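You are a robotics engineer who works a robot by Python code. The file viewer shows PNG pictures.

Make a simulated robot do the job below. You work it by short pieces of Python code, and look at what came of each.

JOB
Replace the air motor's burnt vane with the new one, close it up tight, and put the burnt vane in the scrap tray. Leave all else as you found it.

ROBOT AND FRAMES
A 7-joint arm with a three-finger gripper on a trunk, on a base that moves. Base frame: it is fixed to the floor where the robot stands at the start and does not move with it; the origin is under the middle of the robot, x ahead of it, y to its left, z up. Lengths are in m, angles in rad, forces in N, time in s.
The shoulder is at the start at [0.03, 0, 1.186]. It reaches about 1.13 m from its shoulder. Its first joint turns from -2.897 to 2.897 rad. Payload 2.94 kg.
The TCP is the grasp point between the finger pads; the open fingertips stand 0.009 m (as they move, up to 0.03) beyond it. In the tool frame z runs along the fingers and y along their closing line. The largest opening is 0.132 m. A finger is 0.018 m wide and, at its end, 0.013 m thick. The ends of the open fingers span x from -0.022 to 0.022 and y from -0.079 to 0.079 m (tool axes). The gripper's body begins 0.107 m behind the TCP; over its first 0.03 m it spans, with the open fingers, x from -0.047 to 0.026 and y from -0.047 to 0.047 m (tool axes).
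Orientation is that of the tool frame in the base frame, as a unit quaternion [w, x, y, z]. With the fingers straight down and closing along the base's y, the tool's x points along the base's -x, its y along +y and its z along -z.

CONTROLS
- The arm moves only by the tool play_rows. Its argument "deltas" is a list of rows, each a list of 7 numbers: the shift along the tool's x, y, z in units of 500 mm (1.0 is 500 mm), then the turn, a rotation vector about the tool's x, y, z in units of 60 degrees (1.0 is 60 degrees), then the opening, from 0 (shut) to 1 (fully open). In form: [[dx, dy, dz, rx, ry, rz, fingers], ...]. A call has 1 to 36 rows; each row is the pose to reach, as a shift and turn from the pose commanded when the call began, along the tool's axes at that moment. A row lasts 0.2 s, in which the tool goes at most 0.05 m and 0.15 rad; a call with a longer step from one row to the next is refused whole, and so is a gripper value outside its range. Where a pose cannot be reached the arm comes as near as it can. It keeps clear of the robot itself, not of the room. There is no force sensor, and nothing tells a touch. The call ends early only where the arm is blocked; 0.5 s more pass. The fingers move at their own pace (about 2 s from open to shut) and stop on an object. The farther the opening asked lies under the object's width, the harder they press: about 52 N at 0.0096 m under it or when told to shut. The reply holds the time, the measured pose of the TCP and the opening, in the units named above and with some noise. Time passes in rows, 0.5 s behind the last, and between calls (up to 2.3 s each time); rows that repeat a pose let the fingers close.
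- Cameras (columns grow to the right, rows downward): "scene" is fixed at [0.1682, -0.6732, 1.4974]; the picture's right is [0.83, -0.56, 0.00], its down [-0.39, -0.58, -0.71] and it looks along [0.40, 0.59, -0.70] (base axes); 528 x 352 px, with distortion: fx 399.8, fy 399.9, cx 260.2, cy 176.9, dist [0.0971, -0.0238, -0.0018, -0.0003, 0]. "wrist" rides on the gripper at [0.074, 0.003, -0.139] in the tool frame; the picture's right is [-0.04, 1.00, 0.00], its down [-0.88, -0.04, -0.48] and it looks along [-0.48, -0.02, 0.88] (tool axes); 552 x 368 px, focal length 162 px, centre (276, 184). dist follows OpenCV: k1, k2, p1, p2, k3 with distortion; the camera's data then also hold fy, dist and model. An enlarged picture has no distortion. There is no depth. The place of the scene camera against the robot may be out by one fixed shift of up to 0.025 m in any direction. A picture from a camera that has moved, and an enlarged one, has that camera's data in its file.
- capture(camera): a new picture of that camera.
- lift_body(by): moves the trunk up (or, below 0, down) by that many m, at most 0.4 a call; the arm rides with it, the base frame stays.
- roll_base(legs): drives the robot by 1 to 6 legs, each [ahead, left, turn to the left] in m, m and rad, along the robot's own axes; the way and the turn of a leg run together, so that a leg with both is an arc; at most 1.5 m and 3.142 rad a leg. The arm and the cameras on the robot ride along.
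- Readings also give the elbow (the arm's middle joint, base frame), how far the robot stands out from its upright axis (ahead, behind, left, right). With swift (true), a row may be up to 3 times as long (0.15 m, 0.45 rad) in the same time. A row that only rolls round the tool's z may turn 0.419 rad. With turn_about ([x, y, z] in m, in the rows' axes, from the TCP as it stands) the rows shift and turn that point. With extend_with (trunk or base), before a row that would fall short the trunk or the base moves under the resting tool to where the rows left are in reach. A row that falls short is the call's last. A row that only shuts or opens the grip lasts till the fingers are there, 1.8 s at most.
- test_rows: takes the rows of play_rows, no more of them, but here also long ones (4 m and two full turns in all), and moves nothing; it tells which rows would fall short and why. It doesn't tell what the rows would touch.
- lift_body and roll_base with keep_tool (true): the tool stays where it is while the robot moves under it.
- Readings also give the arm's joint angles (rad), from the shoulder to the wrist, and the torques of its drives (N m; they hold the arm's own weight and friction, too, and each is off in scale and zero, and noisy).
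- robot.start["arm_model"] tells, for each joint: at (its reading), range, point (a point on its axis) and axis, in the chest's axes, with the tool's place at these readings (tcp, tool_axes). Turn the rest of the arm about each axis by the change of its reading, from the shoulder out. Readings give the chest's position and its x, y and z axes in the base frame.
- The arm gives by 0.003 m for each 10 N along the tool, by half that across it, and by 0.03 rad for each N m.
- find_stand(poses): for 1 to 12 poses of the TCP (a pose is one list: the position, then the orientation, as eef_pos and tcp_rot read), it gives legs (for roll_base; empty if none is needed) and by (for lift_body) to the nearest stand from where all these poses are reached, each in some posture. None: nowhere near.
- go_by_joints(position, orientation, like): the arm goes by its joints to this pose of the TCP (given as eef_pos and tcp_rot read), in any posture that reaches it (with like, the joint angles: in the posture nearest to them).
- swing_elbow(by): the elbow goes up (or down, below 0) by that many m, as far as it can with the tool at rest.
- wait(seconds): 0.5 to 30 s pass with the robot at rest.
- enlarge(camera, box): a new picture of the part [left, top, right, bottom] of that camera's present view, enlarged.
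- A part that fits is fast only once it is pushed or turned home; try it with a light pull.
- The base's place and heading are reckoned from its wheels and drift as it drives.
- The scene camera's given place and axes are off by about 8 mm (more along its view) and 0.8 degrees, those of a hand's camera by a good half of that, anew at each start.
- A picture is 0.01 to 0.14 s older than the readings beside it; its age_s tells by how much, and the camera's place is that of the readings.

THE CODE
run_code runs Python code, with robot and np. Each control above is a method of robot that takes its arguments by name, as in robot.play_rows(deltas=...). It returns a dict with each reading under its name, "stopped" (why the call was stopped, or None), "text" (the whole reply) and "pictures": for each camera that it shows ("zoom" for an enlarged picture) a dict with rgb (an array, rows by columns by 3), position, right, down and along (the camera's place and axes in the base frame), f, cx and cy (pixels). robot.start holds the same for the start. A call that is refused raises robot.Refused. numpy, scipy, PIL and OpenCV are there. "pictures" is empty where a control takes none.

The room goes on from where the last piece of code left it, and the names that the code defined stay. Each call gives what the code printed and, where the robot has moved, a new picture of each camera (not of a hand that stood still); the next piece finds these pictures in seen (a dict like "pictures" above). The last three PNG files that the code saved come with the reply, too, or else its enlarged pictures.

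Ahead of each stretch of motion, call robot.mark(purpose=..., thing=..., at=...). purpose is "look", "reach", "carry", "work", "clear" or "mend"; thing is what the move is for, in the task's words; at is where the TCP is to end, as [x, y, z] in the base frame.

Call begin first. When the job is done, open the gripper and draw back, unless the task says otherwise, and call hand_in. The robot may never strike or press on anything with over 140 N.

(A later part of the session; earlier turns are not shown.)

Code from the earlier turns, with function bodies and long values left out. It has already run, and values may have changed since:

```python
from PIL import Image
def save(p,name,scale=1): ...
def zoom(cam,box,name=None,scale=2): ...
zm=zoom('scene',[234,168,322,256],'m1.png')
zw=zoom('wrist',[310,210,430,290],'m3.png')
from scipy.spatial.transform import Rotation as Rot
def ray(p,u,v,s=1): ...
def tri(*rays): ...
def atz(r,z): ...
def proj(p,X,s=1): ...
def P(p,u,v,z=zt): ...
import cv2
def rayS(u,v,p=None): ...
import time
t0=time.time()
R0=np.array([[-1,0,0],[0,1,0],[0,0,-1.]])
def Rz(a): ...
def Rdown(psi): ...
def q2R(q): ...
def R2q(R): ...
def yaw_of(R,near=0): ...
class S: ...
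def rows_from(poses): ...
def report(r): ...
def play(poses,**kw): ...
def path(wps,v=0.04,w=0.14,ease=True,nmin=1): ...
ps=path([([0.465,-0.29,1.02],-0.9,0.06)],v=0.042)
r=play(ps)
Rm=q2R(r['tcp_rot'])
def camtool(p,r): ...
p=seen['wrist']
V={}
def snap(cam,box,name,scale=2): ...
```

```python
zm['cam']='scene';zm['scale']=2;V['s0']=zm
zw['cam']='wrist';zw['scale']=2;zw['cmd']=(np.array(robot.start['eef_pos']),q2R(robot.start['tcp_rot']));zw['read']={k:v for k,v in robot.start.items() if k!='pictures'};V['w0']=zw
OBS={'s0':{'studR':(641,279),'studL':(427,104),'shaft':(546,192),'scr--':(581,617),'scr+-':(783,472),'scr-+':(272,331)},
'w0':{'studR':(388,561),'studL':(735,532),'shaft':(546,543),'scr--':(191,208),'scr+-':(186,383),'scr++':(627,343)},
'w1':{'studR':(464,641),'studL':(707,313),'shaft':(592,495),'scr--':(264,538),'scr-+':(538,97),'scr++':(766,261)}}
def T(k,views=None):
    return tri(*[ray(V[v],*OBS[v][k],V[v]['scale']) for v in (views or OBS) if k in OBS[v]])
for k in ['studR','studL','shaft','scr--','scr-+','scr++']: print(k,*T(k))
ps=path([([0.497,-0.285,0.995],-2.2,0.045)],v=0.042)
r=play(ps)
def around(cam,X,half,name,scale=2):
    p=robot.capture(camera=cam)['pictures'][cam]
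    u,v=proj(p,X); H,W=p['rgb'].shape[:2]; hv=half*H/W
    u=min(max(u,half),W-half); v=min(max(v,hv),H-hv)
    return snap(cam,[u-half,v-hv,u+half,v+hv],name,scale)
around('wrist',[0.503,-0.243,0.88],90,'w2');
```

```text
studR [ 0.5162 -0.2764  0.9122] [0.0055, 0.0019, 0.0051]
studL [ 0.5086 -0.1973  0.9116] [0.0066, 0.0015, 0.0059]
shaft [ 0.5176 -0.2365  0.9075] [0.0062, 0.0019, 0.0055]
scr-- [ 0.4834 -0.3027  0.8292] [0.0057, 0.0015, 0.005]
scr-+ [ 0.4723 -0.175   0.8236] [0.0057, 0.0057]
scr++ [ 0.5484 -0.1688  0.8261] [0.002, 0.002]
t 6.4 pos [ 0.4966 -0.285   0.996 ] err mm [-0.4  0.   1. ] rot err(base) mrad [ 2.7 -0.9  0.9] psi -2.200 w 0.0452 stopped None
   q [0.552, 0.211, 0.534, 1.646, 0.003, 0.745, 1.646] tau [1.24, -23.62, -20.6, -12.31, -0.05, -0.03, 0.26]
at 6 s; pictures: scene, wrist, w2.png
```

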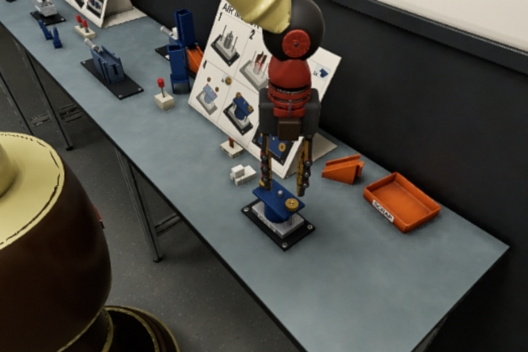

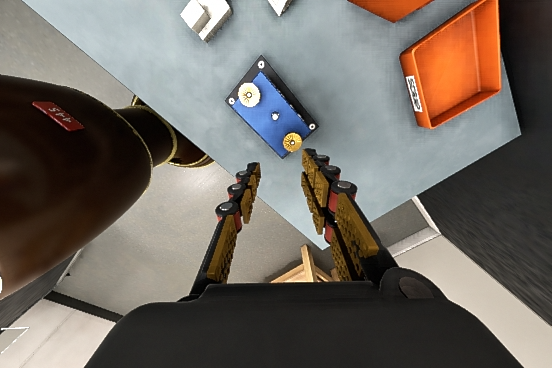

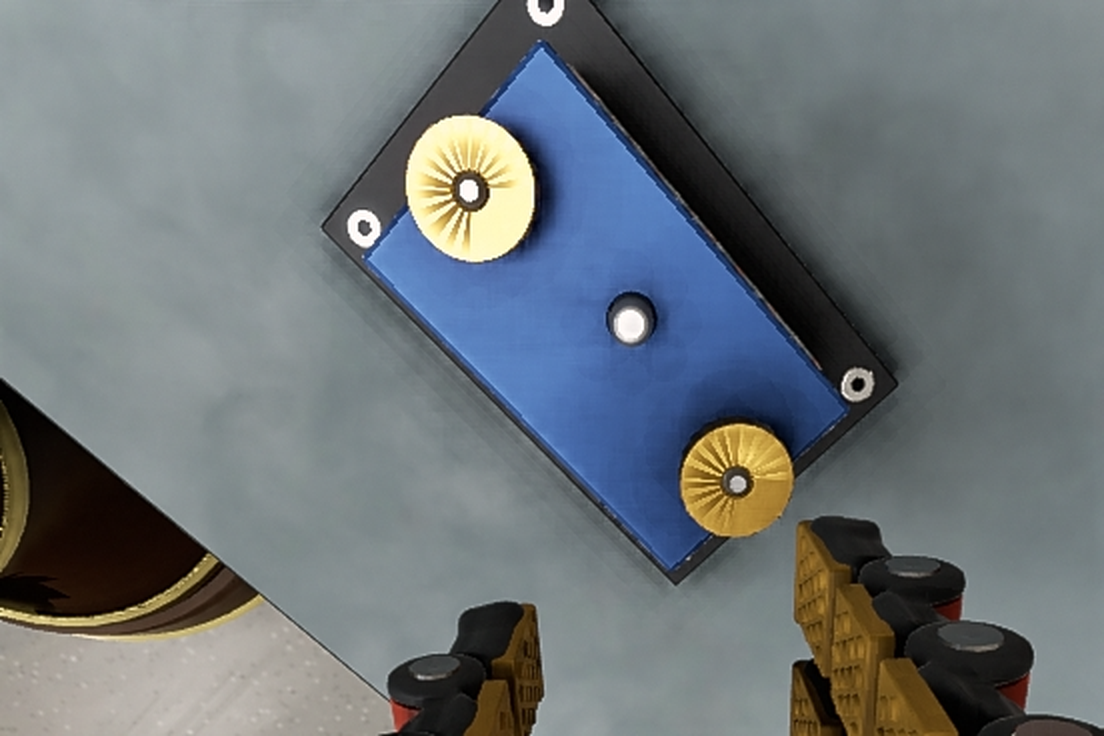

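```python
OBS['w2']={'studR':(738,484),'studL':(469,190),'shaft':(629,325),'scr-+':(364,228),'scr++':(545,6),'scr+-':(857,384)}
for k in ['studR','studL','shaft','scr--','scr-+','scr++','scr+-']:
    vs=[v for v in ('w0','w1','w2') if k in OBS[v]]
    print(k,vs,*T(k,vs), T(k,['w1','w2']) if k in OBS['w1'] and k in OBS['w2'] else '')
p=V['w2']; print('vs cmd',S.R.T@(p['position']-S.p),S.R.T@p['right'],S.R.T@p['along']); print(camtool(p,S.last))
snap('wrist',[345,0,552,138],'w2tray')
snap('scene',[225,140,335,215],'s2')
snap('wrist',[220,135,340,215],'w2f');
```

```text
studR ['w0', 'w1', 'w2'] [ 0.5223 -0.2801  0.9099] [0.0045, 0.002, 0.0061] (array([ 0.5237, -0.2823,  0.9091]), [0.0039, 0.0039])
studL ['w0', 'w1', 'w2'] [ 0.5148 -0.1999  0.9087] [0.0043, 0.0022, 0.0058] (array([ 0.5161, -0.2016,  0.908 ]), [0.0038, 0.0038])
shaft ['w0', 'w1', 'w2'] [ 0.5239 -0.2396  0.9048] [0.0041, 0.0021, 0.0057] (array([ 0.5251, -0.2414,  0.9045]), [0.0038, 0.0038])
scr-- ['w0', 'w1'] [ 0.4882 -0.3037  0.8258] [0.0014, 0.0014] 
scr-+ ['w1', 'w2'] [ 0.4776 -0.1815  0.8239] [0.0041, 0.0041] (array([ 0.4776, -0.1815,  0.8239]), [0.0041, 0.0041])
scr++ ['w0', 'w1', 'w2'] [ 0.5483 -0.1728  0.8271] [0.0052, 0.0025, 0.007] (array([ 0.5501, -0.1747,  0.8252]), [0.0045, 0.0045])
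scr+- ['w0', 'w2'] [ 0.56   -0.3007  0.8283] [0.005, 0.005] 
vs cmd [ 0.0722  0.0021 -0.1394] [-0.0436  0.9991  0.0006] [-0.4738 -0.0211  0.8804]
(array([ 0.0728,  0.0024, -0.1382]), array([-0.0445,  0.999 , -0.0004]), array([-0.4761, -0.0208,  0.8791]))
at 6 s; pictures: w2tray.png, s2.png, w2f.png
```

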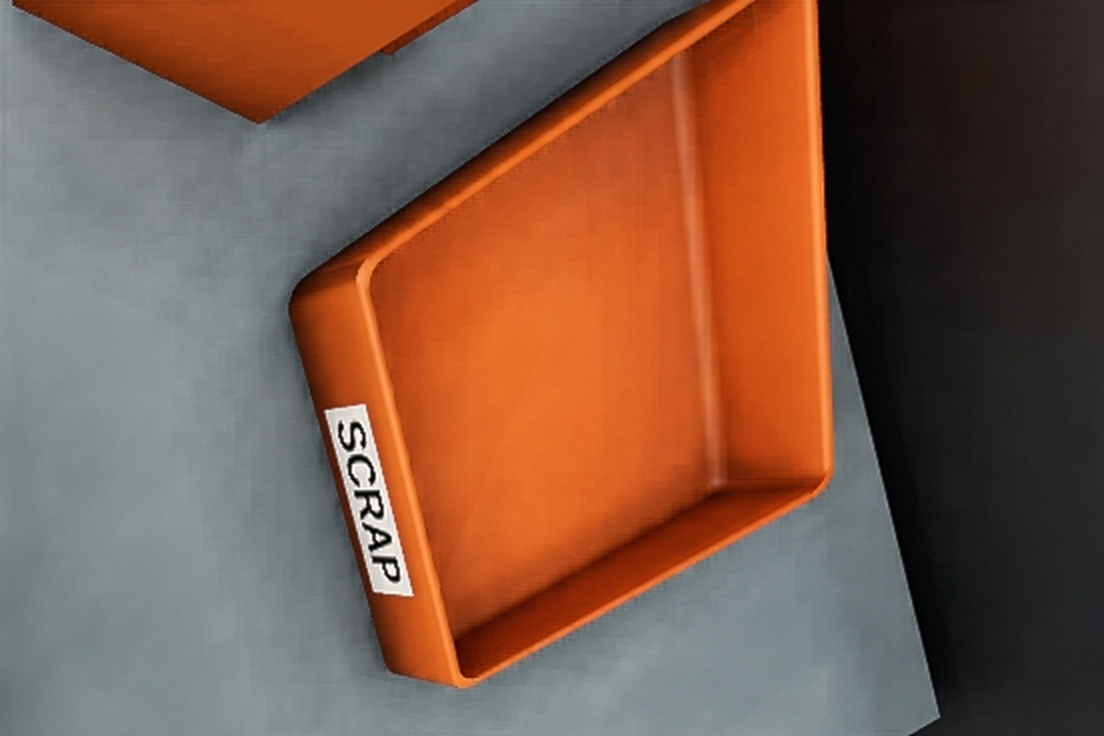

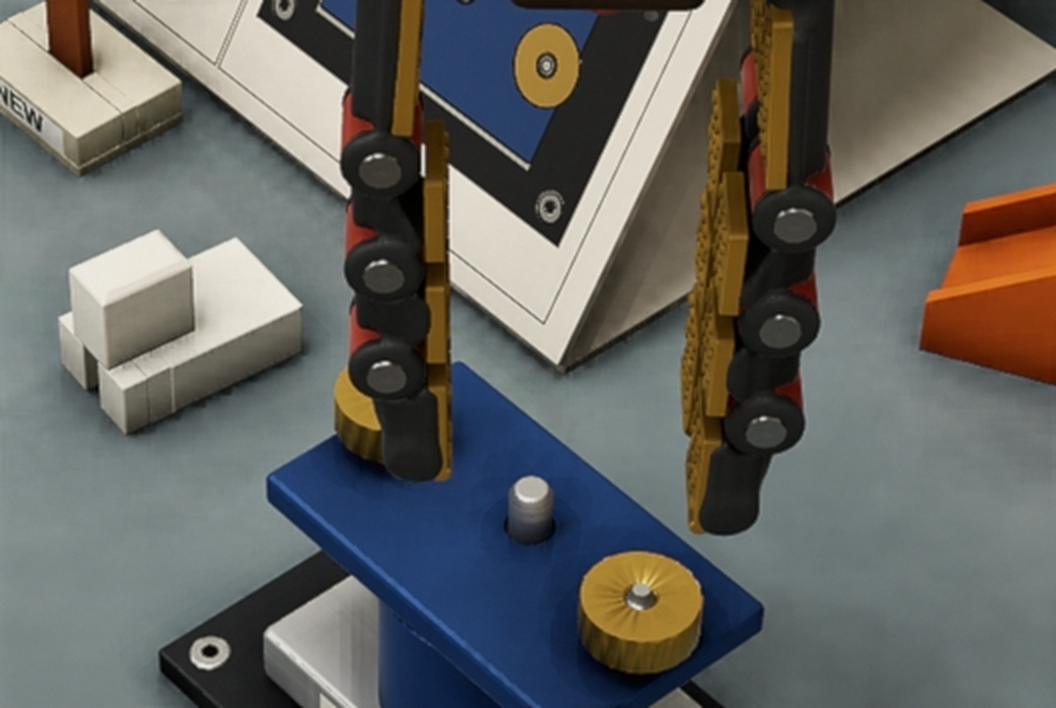

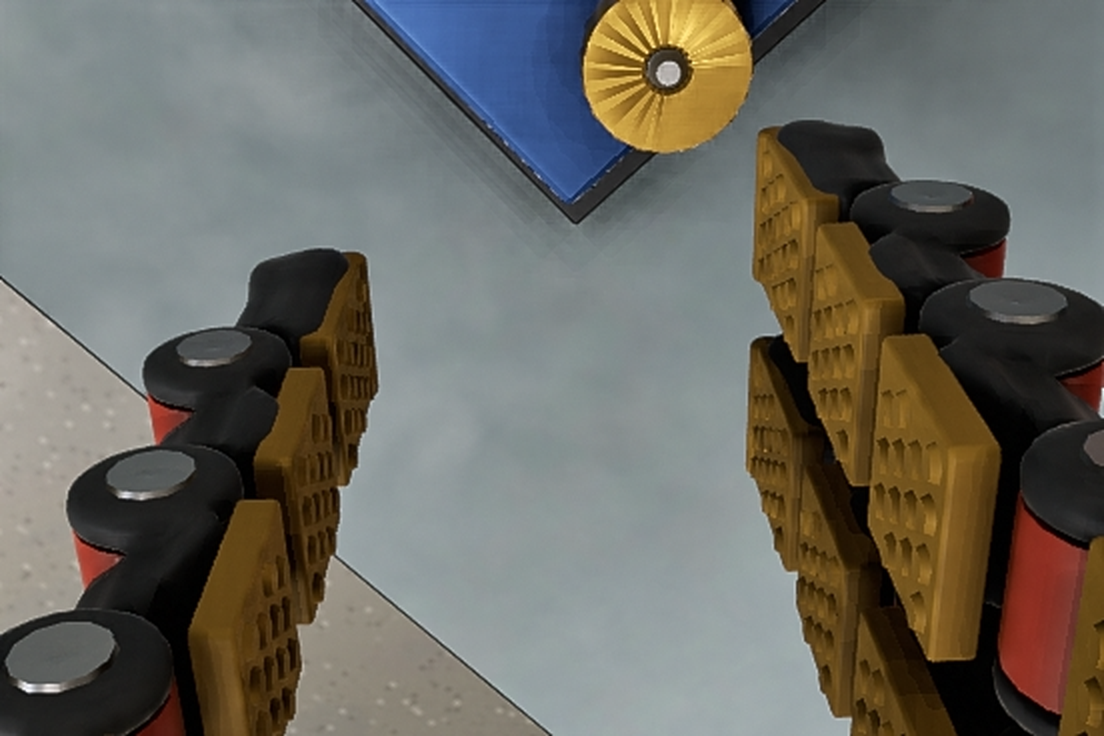

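```python
from scipy.optimize import least_squares
AM=robot.start['arm_model']
def fk(rd):
    q=np.array(rd['joint angles'])-np.array(AM['at'])
    Rr=np.eye(3);t=np.zeros(3)
    for i in range(7):
        a=np.array(AM['axis'][i]);a=a/np.linalg.norm(a);pt=np.array(AM['point'][i])
        Ri=Rot.from_rotvec(a*q[i]).as_matrix()
        t=t+Rr@(pt-Ri@pt);Rr=Rr@Ri
    p=Rr@np.array(AM['tcp'])+t; Rt=Rr@np.array(AM['tool_axes']).T
    C=np.array(rd['chest axes']).T
    return np.array(rd['chest position'])+C@p, C@Rt
for v in ('w0','w1','w2'):
    p=V[v]; print(v,'cmd',p['cmd'][0],'read',p['read']['eef_pos'],'fk',fk(p['read'])[0],'chest',p['read']['chest position'],'cam->tool',p['position']-p['cmd'][1]@np.array([0.074,0.003,-0.139]))
def orth(M): u,s,vt=np.linalg.svd(M); return u@vt
def camR(p): return orth(np.array([p['right'],p['down'],p['along']]).T)
RC0=orth(sum(V[v]['cmd'][1].T@camR(V[v]) for v in ('w0','w1','w2'))); TC0=np.array([0.074,0.003,-0.139])
def toolpose(p):
    Rc=camR(p)@RC0.T; 
    Rm=orth(p['cmd'][1]+q2R(p['read']['tcp_rot'])+Rc)
    pc=p['position']-Rm@TC0
    return (p['cmd'][0]+np.array(p['read']['eef_pos'])+pc)/3,Rm
def pix(p,Xc):
    s=p['scale']; return np.array([(p['cx']+p['f']*Xc[0]/Xc[2]+.5)*s-.5,(p['cy']+p['f']*Xc[1]/Xc[2]+.5)*s-.5])
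# finger pad tip corners: (view, x, side, uv)
FO=[('w2f',0.009,-1,(366,255)),('w2f',-0.009,-1,(378,388)),('w2f',0.022,1,(757,132)),('w2f',0.004,1,(752,275)),('w2f',-0.004,1,(752,340)),('w2f',-0.022,1,(747,468)),
('w1f',0.009,-1,(340,225)),('w1f',-0.009,-1,(352,337)),('w1f',0.022,1,(786,114)),('w1f',-0.004,1,(776,296)),('w1f',-0.022,1,(770,400))]
def BA(useF=True,verbose=True,sp=0.0007,sr=0.002):
    names=sorted({k for v in OBS for k in OBS[v] if sum(k in OBS[u] for u in OBS)>1})
    key=lambda v: V[v]['read']['time_s']
    stops=sorted({key(v) for v in OBS if V[v]['cam']=='wrist'})
    fv=sorted({f[0] for f in FO})
    X0=np.array([T(k)[0] for k in names]); TP={v:toolpose(V[v]) for v in OBS if V[v]['cam']=='wrist'}
    n=len(names);m=len(stops)
    def unpack(x): return x[:6],x[6:12],x[12:12+3*n].reshape(n,3),x[12+3*n:12+3*n+6*m].reshape(m,6),x[12+3*n+6*m:]
    def res(x,show=False):
        cw,cs,X,dv,zf=unpack(x); out=[cw[:3]/0.005,cw[3:]/0.008,cs[:3]/0.016,cs[3:]/0.012,(dv[:,:3]/sp).ravel(),(dv[:,3:]/sr).ravel(),(zf-0.028)/0.004]
        Rc=Rot.from_rotvec(cw[3:]).as_matrix()@RC0; tc=TC0+cw[:3]
        for v in OBS:
            p=V[v]
            if p['cam']=='wrist':
                tp,Rt=TP[v]; d=dv[stops.index(key(v))]; tp=tp+d[:3]; Rt=Rot.from_rotvec(d[3:]).as_matrix()@Rt
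                o=tp+Rt@tc; Rw=Rt@Rc
            else:
                o=p['position']+cs[:3]; Rw=Rot.from_rotvec(cs[3:]).as_matrix()@camR(p)
            for k,uv in OBS[v].items():
                if k in names:
                    e=pix(p,Rw.T@(X[names.index(k)]-o))-uv; out.append(e/1.2)
                    if show and np.abs(e).max()>2.5: print('  resid',v,k,e)
        if useF:
            for v,fx,sd,uv in FO:
                p=V[v]; Xt=np.array([fx,sd*p['read']['gripper_width']/2,zf[fv.index(v)]])
                e=pix(p,Rc.T@(Xt-tc))-uv; out.append(e/5.0)
                if show: print('  finger',v,fx,np.round(e,1))
        return np.concatenate(out)
    x0=np.concatenate([np.zeros(12),X0.ravel(),np.zeros(6*m),np.full(len(fv),0.028)])
    s=least_squares(res,x0,x_scale=1e-3); cw,cs,X,dv,zf=unpack(s.x)
    sd=np.sqrt(np.diag(np.linalg.inv(s.jac.T@s.jac))); scw,scs,sX,_,szf=unpack(sd)
    if verbose:
        res(s.x,verbose>1); print('cost',s.cost,'wrist',cw*1000,'+-',scw*1000,'\nscene',cs*1000,'+-',scs*1000,'\ntip z',dict(zip(fv,np.round(zf,4))),szf)
        for k,x,e in zip(names,X,sX): print(k,x,'+-',np.round(e*1000,1))
        print(np.round(dv*1000,1))
    global CW,CS,PTS,DV
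    CW,CS,PTS,DV=cw,cs,dict(zip(names,X)),dict(zip(stops,dv))
BA(False); BA(True,2)
```

```text
w0 cmd [ 0.2461 -0.4332  0.9962] read [0.2461, -0.4332, 0.9962] fk [ 0.2442 -0.4329  0.9976] chest [0.0021, -0.0035, 1.1848] cam->tool [ 0.2472 -0.4326  0.9932]
w1 cmd [ 0.465 -0.29   1.02 ] read [0.4655, -0.288, 1.0215] fk [ 0.4626 -0.2851  1.0247] chest [0.004, -0.0009, 1.1859] cam->tool [ 0.4653 -0.2881  1.0207]
w2 cmd [ 0.497 -0.285  0.995] read [0.4966, -0.285, 0.996] fk [ 0.4938 -0.2825  0.9994] chest [0.0044, -0.001, 1.1858] cam->tool [ 0.4952 -0.286   0.9954]
cost 10.597096816920823 wrist [-2.0432 -3.7873  0.2008  6.1591  0.0913  0.5464] +- [1.4509 1.2025 4.7848 2.444  3.3519 4.6019] 
scene [  1.29   -13.5016   2.349    6.7705   1.2185 -11.0386] +- [4.7047 4.4026 5.9896 5.0469 5.0286 5.6631] 
tip z {'w1f': np.float64(0.028), 'w2f': np.float64(0.028)} [0.004 0.004]
scr++ [ 0.5448 -0.177   0.8288] +- [1.4 1.7 5.6]
scr+- [ 0.5575 -0.303   0.828 ] +- [1.1 1.1 5.5]
scr-+ [ 0.4734 -0.1839  0.8274] +- [1.2 1.6 5.6]
scr-- [ 0.485  -0.3103  0.8289] +- [0.9 0.9 5.4]
shaft [ 0.5209 -0.2432  0.9056] +- [1.1 1.2 5.2]
studL [ 0.5119 -0.2037  0.91  ] +- [1.2 1.4 5.2]
studR [ 0.5194 -0.2836  0.9104] +- [0.9 1.  5.2]
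[[ 0.1 -0.1 -0.2  0.3  0.5 -1.6]
 [-0.   0.1  0.2 -1.   0.   1. ]
 [-0.1 -0.  -0.   0.2 -0.2  0.6]]
  finger w2f 0.009 [ 2.2 -2.1]
  finger w2f -0.009 [3.3 2. ]
  finger w2f 0.022 [-0.3 -2.6]
  finger w2f 0.004 [-0.6  3.3]
  finger w2f -0.004 [-2.7 -0.1]
  finger w2f -0.022 [-2.3  1.5]
  finger w1f 0.009 [-0.1 -2.7]
  finger w1f -0.009 [1.6 2.9]
  finger w1f 0.022 [-0.8 -2.2]
  finger w1f -0.004 [-1.1 -2.9]
  finger w1f -0.022 [-1.5  4.7]
cost 13.25333128136777 wrist [-2.8311 -4.3272  1.5094  5.9476 -0.078  -0.6437] +- [0.7065 0.524  2.5606 2.392  3.3186 3.1737] 
scene [  2.2313 -12.7799  -0.0655   6.5688   0.9839 -10.1143] +- [4.4778 4.0669 4.4271 5.0431 5.0182 4.9018] 
tip z {'w1f': np.float64(0.0271), 'w2f': np.float64(0.0279)} [0.0025 0.0025]
scr++ [ 0.5441 -0.1779  0.8288] +- [0.9 1.1 3. ]
scr+- [ 0.5569 -0.3034  0.8279] +- [0.8 0.8 2.9]
scr-+ [ 0.473  -0.1848  0.8273] +- [0.8 1.  3. ]
scr-- [ 0.4847 -0.3107  0.8288] +- [0.7 0.7 2.8]
shaft [ 0.5203 -0.2438  0.9052] +- [0.7 0.7 2.7]
studL [ 0.5113 -0.2044  0.9097] +- [0.7 0.8 2.7]
studR [ 0.5189 -0.2841  0.91  ] +- [0.6 0.6 2.7]
[[ 0.1  0.  -0.1  0.3  0.3 -1.5]
 [-0.3  0.3  0.1 -0.8  0.3  1.1]
 [ 0.2 -0.3  0.   0.1 -0.4  0.5]]
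at 6 s; pictures: none, as the robot has not moved
```

```python
ps=path([([0.5189,-0.2841,0.955],-3.43,0.038)],v=0.042)
print(robot.test_rows(deltas=rows_from(ps))['text'])
r=play(ps)
around('wrist',[0.516,-0.255,0.89],115,'w3');
snap('scene',[245,160,335,220],'s3')
snap('wrist',[225,125,335,198],'w3f');
```

```text
every row is in reach
t 9.0 pos [ 0.5167 -0.2845  0.9563] err mm [-2.2 -0.4  1.3] rot err(base) mrad [-0.9 -5.9 -4.7] psi -3.430 w 0.0384 stopped None
   q [0.531, 0.293, 0.557, 1.592, 0.003, 0.691, 2.899] tau [0.18, -24.64, -21.17, -12.34, -0.16, 0.16, 0.27]
at 9 s; pictures: scene, wrist, w3.png, s3.png, w3f.png
```

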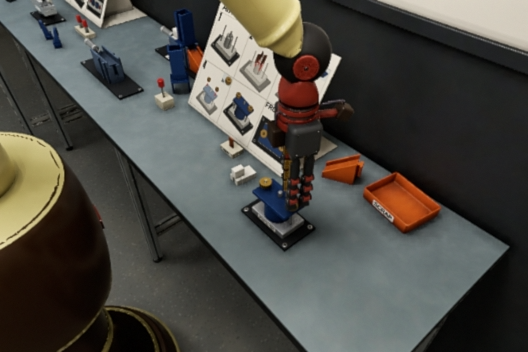

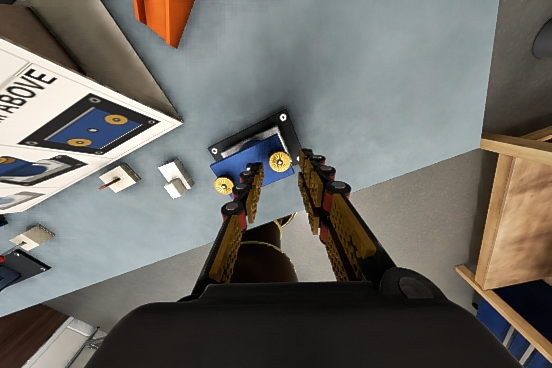

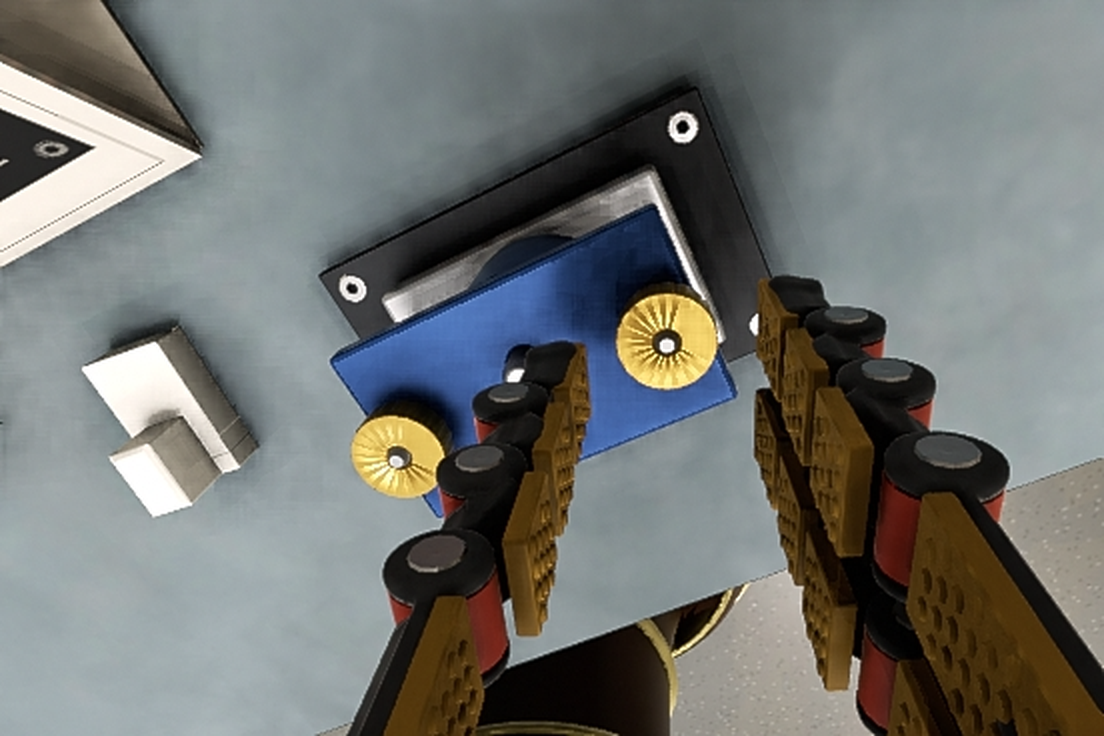

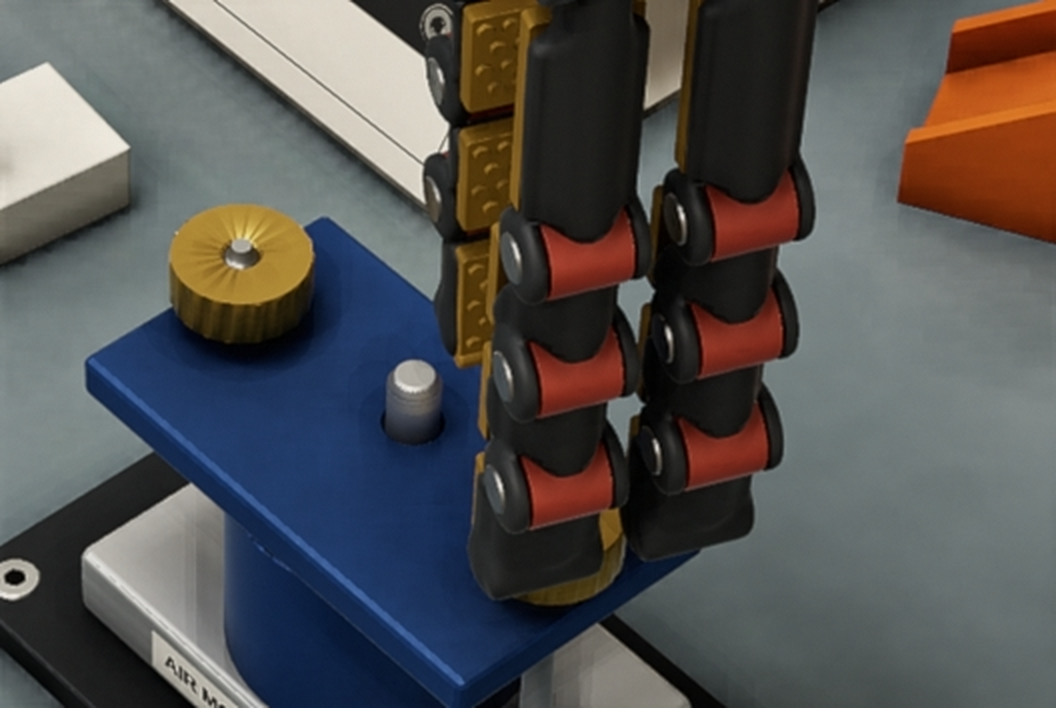

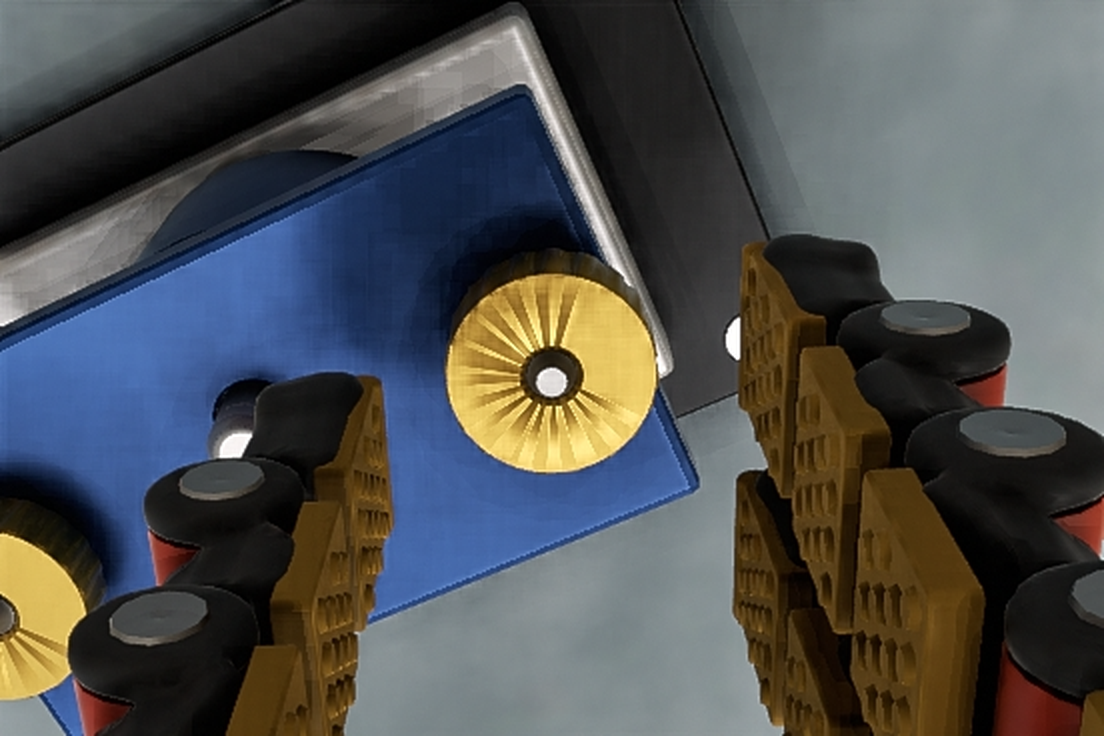

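```python
OBS['w3']={'studR':(667,345),'studL':(397,461),'scr+-':(682,127),'scr++':(352,288),'plate+-':(655,212),'plate--':(735,395),'plate++':(334,364),'plate-+':(440,516)}
OBS['w3f']={'studR':(551,382)}
OBS['w2'].update({'plate++':(541,46),'plate-+':(366,258),'plate+-':(845,412),'plate--':(673,568)})
OBS['w1'].update({'plate-+':(600,184),'plate++':(811,335),'plate--':(333,584)})
OBS['s0'].update({'plate--':(578,406),'plate+-':(743,293),'plate-+':(324,184),'plate++':(484,86)})
FO+=[('w3f',0.009,-1,(381,379)),('w3f',-0.009,-1,(394,523)),('w3f',0.022,1,(743,246)),('w3f',0.004,1,(738,402)),('w3f',-0.004,1,(737,474)),('w3f',-0.022,1,(733,613))]
FS=[('s1','w1f',-0.004,1,(517,370)),('s1','w1f',-0.022,1,(597,386)),('s1','w1f',0.004,1,(480,361)),('s3','w3f',-0.009,-1,(461,366)),('s2','w2f',-0.009,-1,(450,479)),('s2','w2f',-0.022,1,(690,532))]
def BA(verbose=True,sp=0.0007,sr=0.002):
    names=sorted({k for v in OBS for k in OBS[v] if sum(k in OBS[u] for u in OBS)>1})
    key=lambda v: V[v]['read']['time_s']
    stops=sorted({key(v) for v in OBS if V[v]['cam']=='wrist'})
    fv=sorted({f[0] for f in FO})
    X0=np.array([PTS[k] if k in PTS else T(k)[0] for k in names]); TP={key(v):toolpose(V[v]) for v in OBS if V[v]['cam']=='wrist'}
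    n=len(names);m=len(stops)
    def unpack(x): return x[:6],x[6:12],x[12:12+3*n].reshape(n,3),x[12+3*n:12+3*n+6*m].reshape(m,6),x[12+3*n+6*m:]
    def res(x,show=False):
        cw,cs,X,dv,zf=unpack(x); out=[cw[:3]/0.005,cw[3:]/0.008,cs[:3]/0.016,cs[3:]/0.012,(dv[:,:3]/sp).ravel(),(dv[:,3:]/sr).ravel(),(zf-0.028)/0.004]
        Rc=Rot.from_rotvec(cw[3:]).as_matrix()@RC0; tc=TC0+cw[:3]
        def tool(v):
            tp,Rt=TP[key(v)]; d=dv[stops.index(key(v))]; return tp+d[:3],Rot.from_rotvec(d[3:]).as_matrix()@Rt
        oS=V['s0']['position']+cs[:3]; RS=Rot.from_rotvec(cs[3:]).as_matrix()@camR(V['s0'])
        for v in OBS:
            p=V[v]
            if p['cam']=='wrist':
                tp,Rt=tool(v); o=tp+Rt@tc; Rw=Rt@Rc
            else: o,Rw=oS,RS
            for k,uv in OBS[v].items():
                if k in names:
                    e=pix(p,Rw.T@(X[names.index(k)]-o))-uv; out.append(e/(2.5 if k.startswith('plate') else 1.2))
                    if show and np.abs(e).max()>2.5: print('  resid',v,k,e)
        for v,fx,sd,uv in FO:
            p=V[v]; Xt=np.array([fx,sd*p['read']['gripper_width']/2,zf[fv.index(v)]])
            e=pix(p,Rc.T@(Xt-tc))-uv; out.append(e/5.0)
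            if show and np.abs(e).max()>4: print('  finger',v,fx,np.round(e,1))
        for sv,v,fx,sd,uv in FS:
            tp,Rt=tool(v); Xt=np.array([fx,sd*V[v]['read']['gripper_width']/2,zf[fv.index(v)]])
            e=pix(V[sv],RS.T@(tp+Rt@Xt-oS))-uv; out.append(e/3.0)
            if show: print('  fingerS',sv,fx,np.round(e,1))
        return np.concatenate(out)
    x0=np.concatenate([CW,CS,X0.ravel(),np.zeros(6*m),np.full(len(fv),0.028)])
    s=least_squares(res,x0,x_scale=1e-3); cw,cs,X,dv,zf=unpack(s.x)
    sd=np.sqrt(np.diag(np.linalg.inv(s.jac.T@s.jac))); scw,scs,sX,_,szf=unpack(sd)
    if verbose:
        res(s.x,verbose>1); print('cost',s.cost,'wrist',cw*1000,'+-',scw*1000,'\nscene',cs*1000,'+-',scs*1000,'\ntip z',fv,np.round(zf,4),szf)
        for k,x,e in zip(names,X,sX): print(k,x,'+-',np.round(e*1000,1))
    g=globals(); g['CW'],g['CS'],g['PTS']=cw,cs,dict(zip(names,X))
    g['POSE']={t:(TP[t][0]+d[:3],Rot.from_rotvec(d[3:]).as_matrix()@TP[t][1]) for t,d in zip(stops,dv)}
    if verbose:
        for v in OBS:
            if V[v]['cam']=='wrist':
                tp,Rt=POSE[key(v)]; print(v,'true-cmd',np.round((tp-V[v]['cmd'][0])*1000,1),np.round(Rot.from_matrix(Rt@V[v]['cmd'][1].T).as_rotvec()*1000,1))
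BA(2)
def campose(p):
    if p['cam']=='scene': return V['s0']['position']+CS[:3],Rot.from_rotvec(CS[3:]).as_matrix()@camR(V['s0'])
    t=p['read']['time_s']; tp,Rt=POSE[t] if t in POSE else toolpose(p)
    return tp+Rt@(TC0+CW[:3]),Rt@Rot.from_rotvec(CW[3:]).as_matrix()@RC0
def cray(v,uv):
    p=V[v] if isinstance(v,str) else v; o,Rw=campose(p); s=p['scale']
    d=Rw@np.array([((uv[0]+.5)/s-.5-p['cx'])/p['f'],((uv[1]+.5)/s-.5-p['cy'])/p['f'],1]); return o,d/np.linalg.norm(d)
def cproj(v,X):
    p=V[v] if isinstance(v,str) else v; o,Rw=campose(p); return pix(p,Rw.T@(np.array(X)-o))
def overlay(v,curves,name=None,col=(255,0,0)):
    p=V[v]; s=p['scale']; im=np.array(Image.fromarray(p['rgb']).resize((p['rgb'].shape[1]*s,p['rgb'].shape[0]*s),Image.LANCZOS))
    for c in curves:
        uv=np.array([cproj(v,X) for X in c]); 
        if len(uv)==1: cv2.circle(im,tuple(np.round(uv[0]*16).astype(int)),40,col,1,cv2.LINE_AA,4)
        else: cv2.polylines(im,[np.round(uv*16).astype(np.int32)],False,col,1,cv2.LINE_AA,4)
    Image.fromarray(im).save(name or v+'_o.png')
def circ(c,r,z=None):
    a=np.linspace(0,2*np.pi,49); return np.stack([c[0]+r*np.cos(a),c[1]+r*np.sin(a),np.full(49,c[2] if z is None else z)],1)
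sL,sR=PTS['studL'],PTS['studR']
overlay('s3',[circ(sL,0.0125,sL[2]-0.002),circ(sL,0.0125,sL[2]-0.012),circ(PTS['shaft'],0.0045)])
overlay('w3f',[circ(sR,0.0125,sR[2]-0.002),circ(sR,0.0125,sR[2]-0.012)])
```

```text
resid w1 plate++ [-2.5685 -0.7365]
  finger w1f -0.022 [-1.6  5.3]
  finger w3f 0.004 [-0.2  4.6]
  fingerS s1 -0.004 [-1.5 -0.5]
  fingerS s1 -0.022 [-1.1  0.1]
  fingerS s1 0.004 [0.  1.1]
  fingerS s3 -0.009 [0.1 1.7]
  fingerS s2 -0.009 [ 3.2 -0.6]
  fingerS s2 -0.022 [-0.5 -0.4]
cost 21.638485590338544 wrist [-2.9277 -4.5046  1.6597  4.8508  0.0044 -1.3224] +- [0.5286 0.3927 2.1616 1.7135 2.6169 2.7693] 
scene [  0.6778 -13.0209  -1.2848   7.6946  -1.3427 -10.6684] +- [3.0942 3.0809 3.5247 3.791  3.5099 4.06  ] 
tip z ['w1f', 'w2f', 'w3f'] [0.027  0.028  0.0279] [0.0021 0.0021 0.0021]
plate++ [ 0.5379 -0.193   0.8932] +- [0.7 0.7 2.4]
plate+- [ 0.5473 -0.2905  0.893 ] +- [0.6 0.6 2.4]
plate-+ [ 0.4827 -0.1982  0.8924] +- [0.6 0.7 2.4]
plate-- [ 0.4921 -0.2955  0.8918] +- [0.5 0.5 2.3]
scr++ [ 0.5444 -0.1777  0.8287] +- [0.7 0.8 2.4]
scr+- [ 0.557  -0.3031  0.828 ] +- [0.6 0.6 2.4]
scr-+ [ 0.4731 -0.1848  0.8277] +- [0.6 0.7 2.5]
scr-- [ 0.4848 -0.3105  0.8289] +- [0.6 0.5 2.3]
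shaft [ 0.5203 -0.2437  0.9054] +- [0.5 0.5 2.2]
studL [ 0.5112 -0.2044  0.91  ] +- [0.5 0.6 2.2]
studR [ 0.5189 -0.2839  0.9102] +- [0.5 0.4 2.2]
w0 true-cmd [ 0.7  0.2 -1. ] [-0.5 -0.4 -2. ]
w1 true-cmd [-0.   1.5  0.8] [-1.5  0.8  0.7]
w2 true-cmd [-0.7 -0.4  0.4] [ 2.  -2.4  0.4]
w3 true-cmd [-1.3 -0.4  0.7] [-1.4 -2.6 -2.1]
w3f true-cmd [-1.3 -0.4  0.7] [-1.4 -2.6 -2.1]
at 9 s; pictures: s3_o.png, w3f_o.png
```

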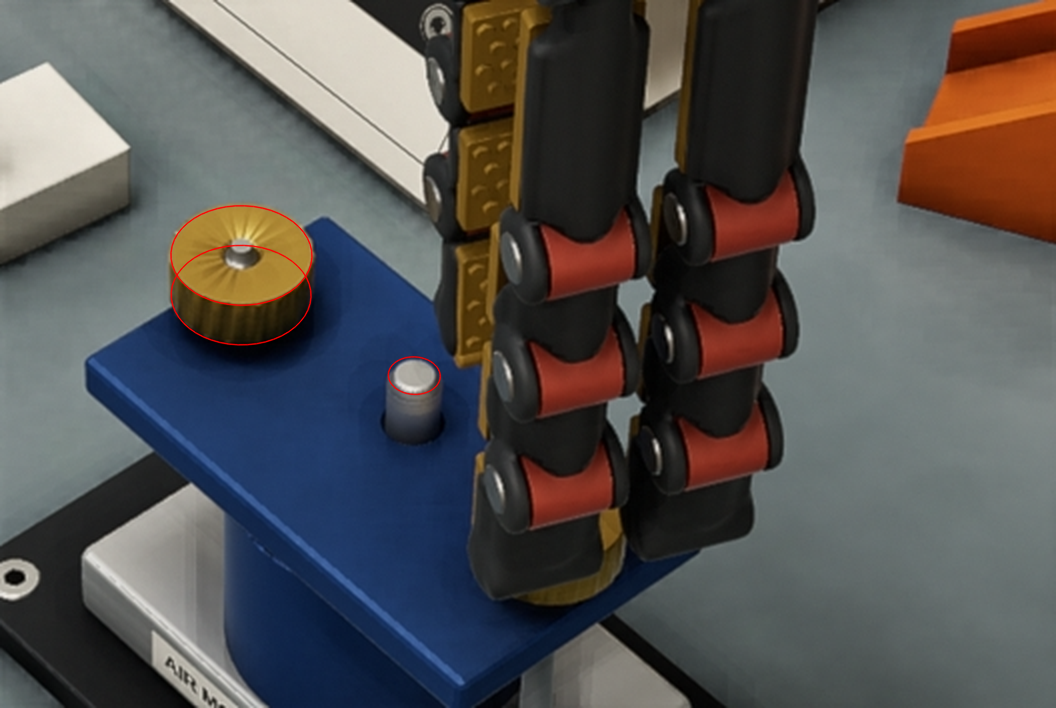

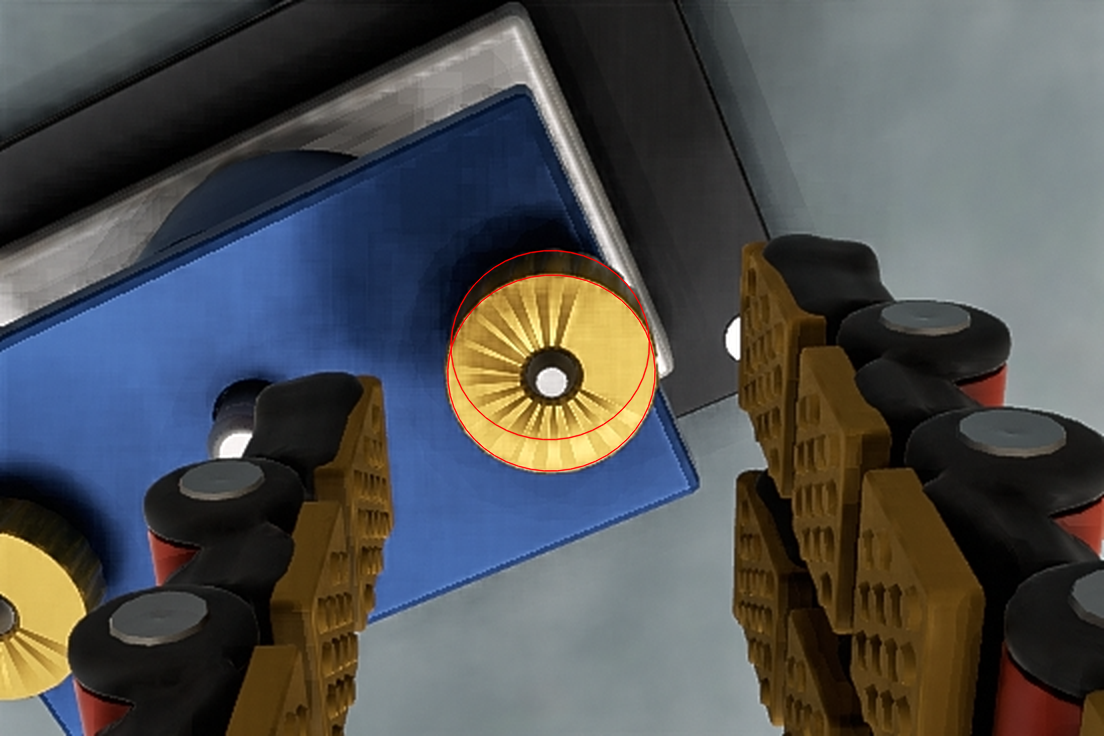

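```python
NR=np.array([0.5196,-0.2837]); ZG=0.9238
robot.mark(purpose='reach',thing='near thumb nut',at=[*NR,ZG])
ps=path([([*NR,ZG],-3.43,0.034)],v=0.014)
ps+= [(ps[-1][0],ps[-1][1],0.014)]
r=play(ps)
snap('wrist',[225,125,335,198],'w4f');
snap('scene',[255,175,335,228],'s4');
```

```text
t 11.1 pos [ 0.5176 -0.2836  0.9256] err mm [-2.   0.1  1.8] rot err(base) mrad [ 2.  -0.3 -2.7] psi -3.430 w 0.024 stopped None
   q [0.531, 0.339, 0.578, 1.574, 0.007, 0.646, 2.897] tau [1.64, -26.28, -21.47, -12.96, -0.29, -0.04, 0.24]
at 11 s; pictures: scene, wrist, w4f.png, s4.png
```

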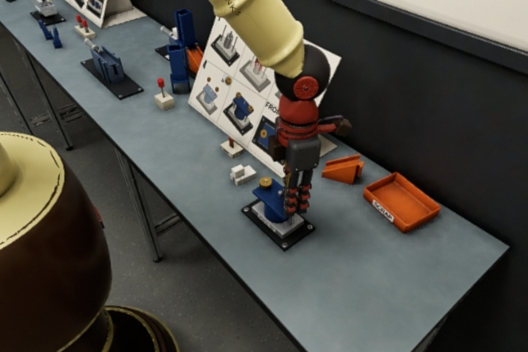

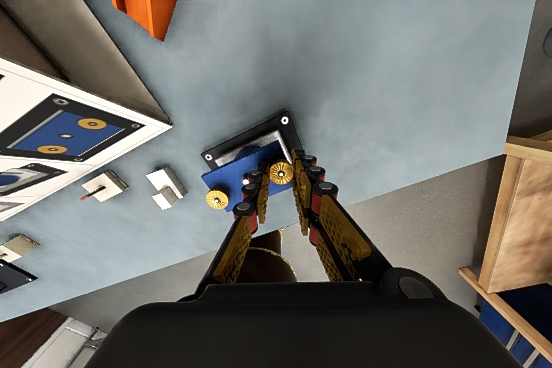

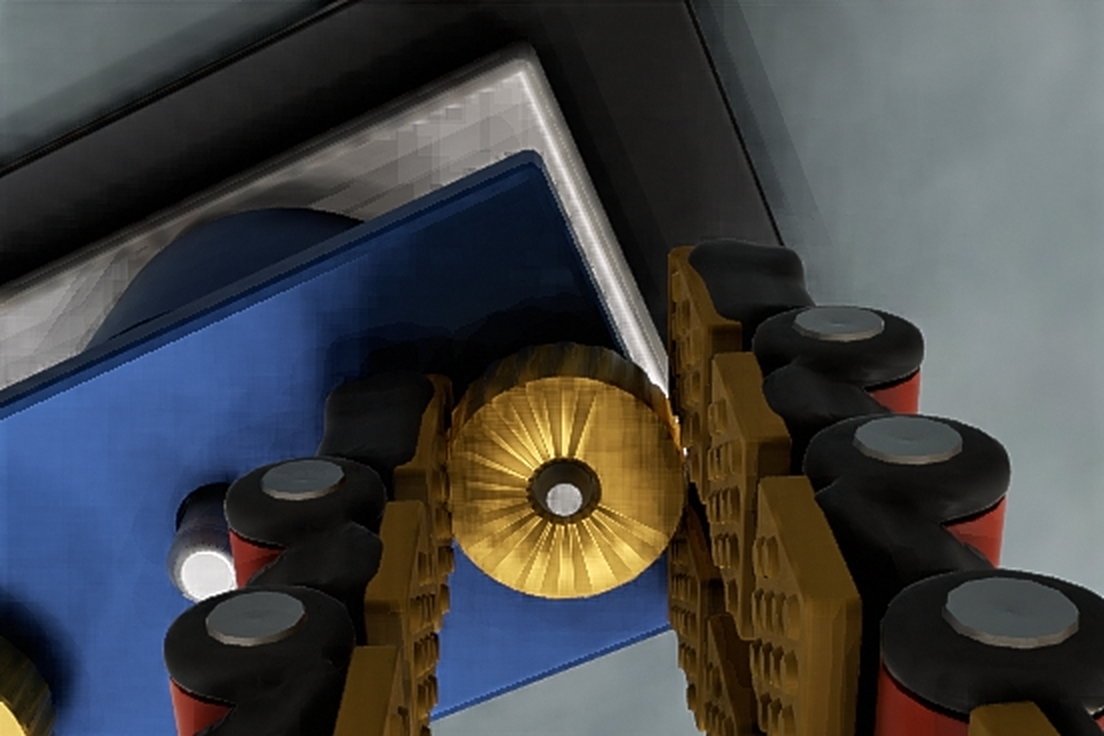

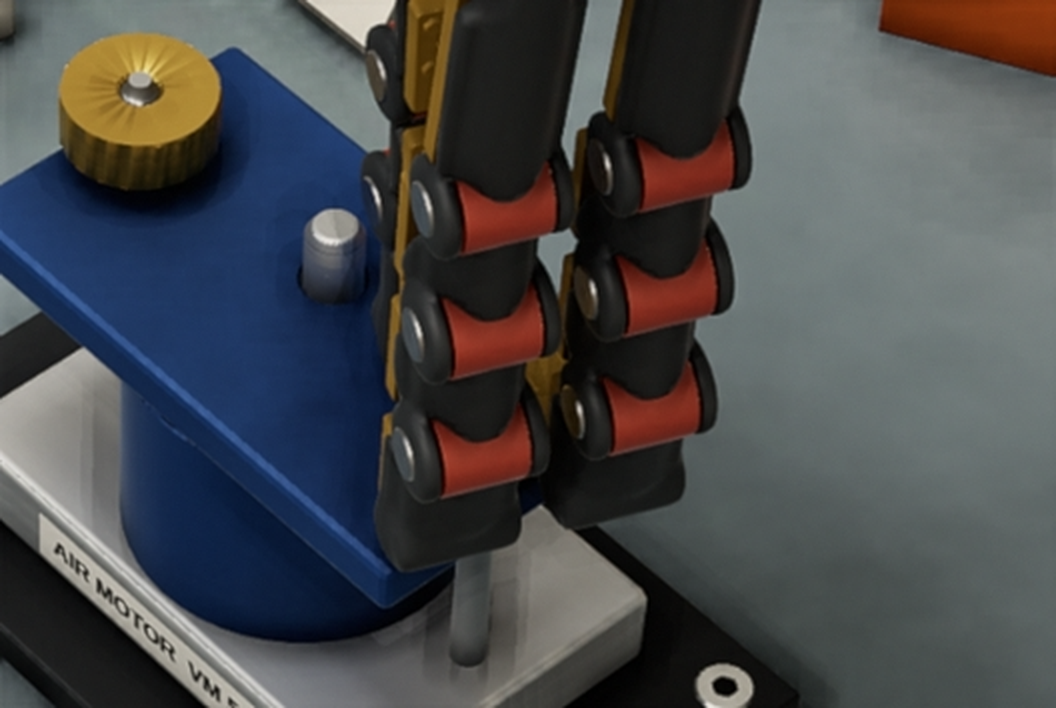

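```python
def RCf(): return Rot.from_rotvec(CW[3:]).as_matrix()@RC0
def tray_(v,uv):
    p=V[v]; s=p['scale']; d=RCf()@np.array([((uv[0]+.5)/s-.5-p['cx'])/p['f'],((uv[1]+.5)/s-.5-p['cy'])/p['f'],1]); return TC0+CW[:3],d/np.linalg.norm(d)
def mk(cam,box,scale=2):
    p=zoom(cam,box); p['cmd']=(S.p.copy(),S.R.copy()); p['read']={k:v for k,v in S.last.items() if k!='pictures'}; p['cam']=cam; p['scale']=scale; return p
def fullwrist(): return {'cam':'wrist','f':161.8,'cx':276.,'cy':184.,'scale':1}
def detect(p,X,kind):
    s=p['scale']; uv=(cproj(p,X)+.5)/s-.5; o,Rw=campose(p); z=(Rw.T@(X-o))[2]; ppm=p['f']/z
    g=cv2.cvtColor(p['rgb'],cv2.COLOR_RGB2GRAY).astype(np.float32); H,W=g.shape
    # template from projected circles
    def disc(r,sh):
        c=(np.array([cproj(p,Y) for Y in circ(X,r)])+.5)/s-.5-uv+sh; m=np.zeros((int(2*sh+1)*8,)*2,np.uint8); cv2.fillPoly(m,[np.round(((c+.5)*8-.5)*16).astype(np.int32)],255,cv2.LINE_8,4)
        return cv2.resize(m.astype(np.float32)/255,(int(2*sh+1),)*2,interpolation=cv2.INTER_AREA)
    if kind=='scr': R=0.0052; sh=int(R*ppm*1.1)+1; t=disc(0.0042,sh)-disc(0.0017,sh)
    elif kind=='stud': R=0.0026; sh=int(R*ppm)+1; t=disc(0.0015,sh)
    elif kind=='shaft': R=0.0046; sh=int(R*ppm)+1; t=disc(0.0033,sh)
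    se=int(0.004*ppm)+2; u0,v0=int(round(uv[0])),int(round(uv[1]))
    if u0-sh-se<0 or v0-sh-se<0 or u0+sh+se>=W or v0+sh+se>=H: return None
    m=cv2.matchTemplate(g[v0-sh-se:v0+sh+se+1,u0-sh-se:u0+sh+se+1],t,cv2.TM_CCOEFF_NORMED)
    j,i=np.unravel_index(m.argmax(),m.shape)
    if min(i,j)==0 or max(i,j)==2*se: return None
    di=0.5*(m[j,i-1]-m[j,i+1])/(m[j,i-1]-2*m[j,i]+m[j,i+1]); dj=0.5*(m[j-1,i]-m[j+1,i])/(m[j-1,i]-2*m[j,i]+m[j+1,i])
    return (np.array([u0-se+i+di,v0-se+j+dj])+.5)*s-.5,float(m[j,i])
KIND={'scr++':'scr','scr+-':'scr','scr-+':'scr','scr--':'scr','studL':'stud','studR':'stud','shaft':'shaft'}
def locate(names=None,thr=0.75,add=True,verbose=True):
    t=S.last['time_s']; POSE.pop(t,None)
    c=robot.capture(camera='wrist')['pictures']['wrist']; c.update(cmd=(S.p.copy(),S.R.copy()),read={k:v for k,v in S.last.items() if k!='pictures'},cam='wrist',scale=1)
    got=[];tiles=[]; cache=[]
    for k in (names or KIND):
        X=PTS[k]; u,v=cproj(c,X)
        if not(10<u<542 and 10<v<280): continue
        p=None
        for b,q in cache:
            if b[0]+12<u<b[2]-12 and b[1]+12<v<b[3]-12: p=q
        if p is None:
            uu=min(max(u,46),506); vv=min(max(v,30.7),337); b=[uu-46,vv-30.67,uu+46,vv+30.67]; p=mk('wrist',b); cache.append((b,p))
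        d=detect(p,X,KIND[k])
        if d and d[1]>thr:
            got.append((k,p,d[0],d[1]))
    tp0,R0_=toolpose(c)
    def res(x):
        tp=tp0+x[:3];Rt=Rot.from_rotvec(x[3:]).as_matrix()@R0_; o=tp+Rt@(TC0+CW[:3]);Rw=Rt@RCf()
        return np.concatenate([x[:3]/0.0008,x[3:]/0.002]+[(pix(p,Rw.T@(PTS[k]-o))-uv)/1.5 for k,p,uv,sc in got])
    s=least_squares(res,np.zeros(6),x_scale=1e-3,loss='soft_l1',f_scale=2); x=s.x
    POSE[t]=(tp0+x[:3],Rot.from_rotvec(x[3:]).as_matrix()@R0_)
    rs=res(x)[6:].reshape(-1,2)*1.5
    if verbose:
        print('  locate',[(k,round(sc,2),round(float(np.linalg.norm(e)),1)) for (k,p,uv,sc),e in zip(got,rs)])
        print('  true',POSE[t][0],'true-cmd mm',np.round((POSE[t][0]-S.p)*1000,1),'rot mrad',np.round(Rot.from_matrix(POSE[t][1]@S.R.T).as_rotvec()*1000,1))
    if add:
        for (k,p,uv,sc),e in zip(got,rs):
            if np.linalg.norm(e)<6: n='a%.1f_%s'%(t,k); V[n]=p; OBS[n]={k:tuple(uv)}
    return POSE[t]
tp,Rt=locate()
print('stud in tool',Rt.T@(PTS['studR']-tp))
def roll(dpsi,dz=0,step=0.40,first=(0.1,0.2,0.3),last=(0.2,),g=None):
    sg=np.sign(dpsi); rest=abs(dpsi)-sum(first)-sum(last); n=int(np.ceil(rest/step))
    st=np.array(list(first)+[rest/n]*n+list(last)); c=np.cumsum(st)
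    return [(S.p+[0,0,dz*a/c[-1]],Rdown(S.psi+sg*a),S.g if g is None else g) for a in c]
robot.mark(purpose='work',thing='unscrew the near thumb nut',at=[*NR,ZG])
r=play(roll(2.9))
tp,Rt=locate(); print('stud in tool',Rt.T@(PTS['studR']-tp))
snap('wrist',[225,125,335,198],'w5f');
snap('scene',[255,175,335,228],'s5');
```

```text
locate [('scr++', 0.78, 1.2), ('scr+-', 0.77, 1.4), ('shaft', 0.89, 2.0)]
  true [ 0.5187 -0.2843  0.925 ] true-cmd mm [-0.9 -0.6  1.2] rot mrad [ 4.7 -1.5  0.7]
stud in tool [ 0.     -0.0003  0.0148]
t 13.5 pos [ 0.518  -0.2835  0.926 ] err mm [-1.6  0.2  2.2] rot err(base) mrad [-1.9  0.5 -2.2] psi -0.530 w 0.024 stopped None
   q [0.527, 0.335, 0.583, 1.571, 0.0, 0.649, 0.005] tau [0.84, -24.04, -18.07, -9.66, -0.28, 0.57, 0.28]
  locate [('scr-+', 0.81, 1.2), ('scr--', 0.78, 1.3), ('shaft', 0.85, 0.6)]
  true [ 0.5191 -0.2842  0.9258] true-cmd mm [-0.5 -0.5  2. ] rot mrad [ 0.5  1.3 -5. ]
stud in tool [0.0003 0.0001 0.0156]
at 14 s; pictures: scene, wrist, w5f.png, s5.png
```

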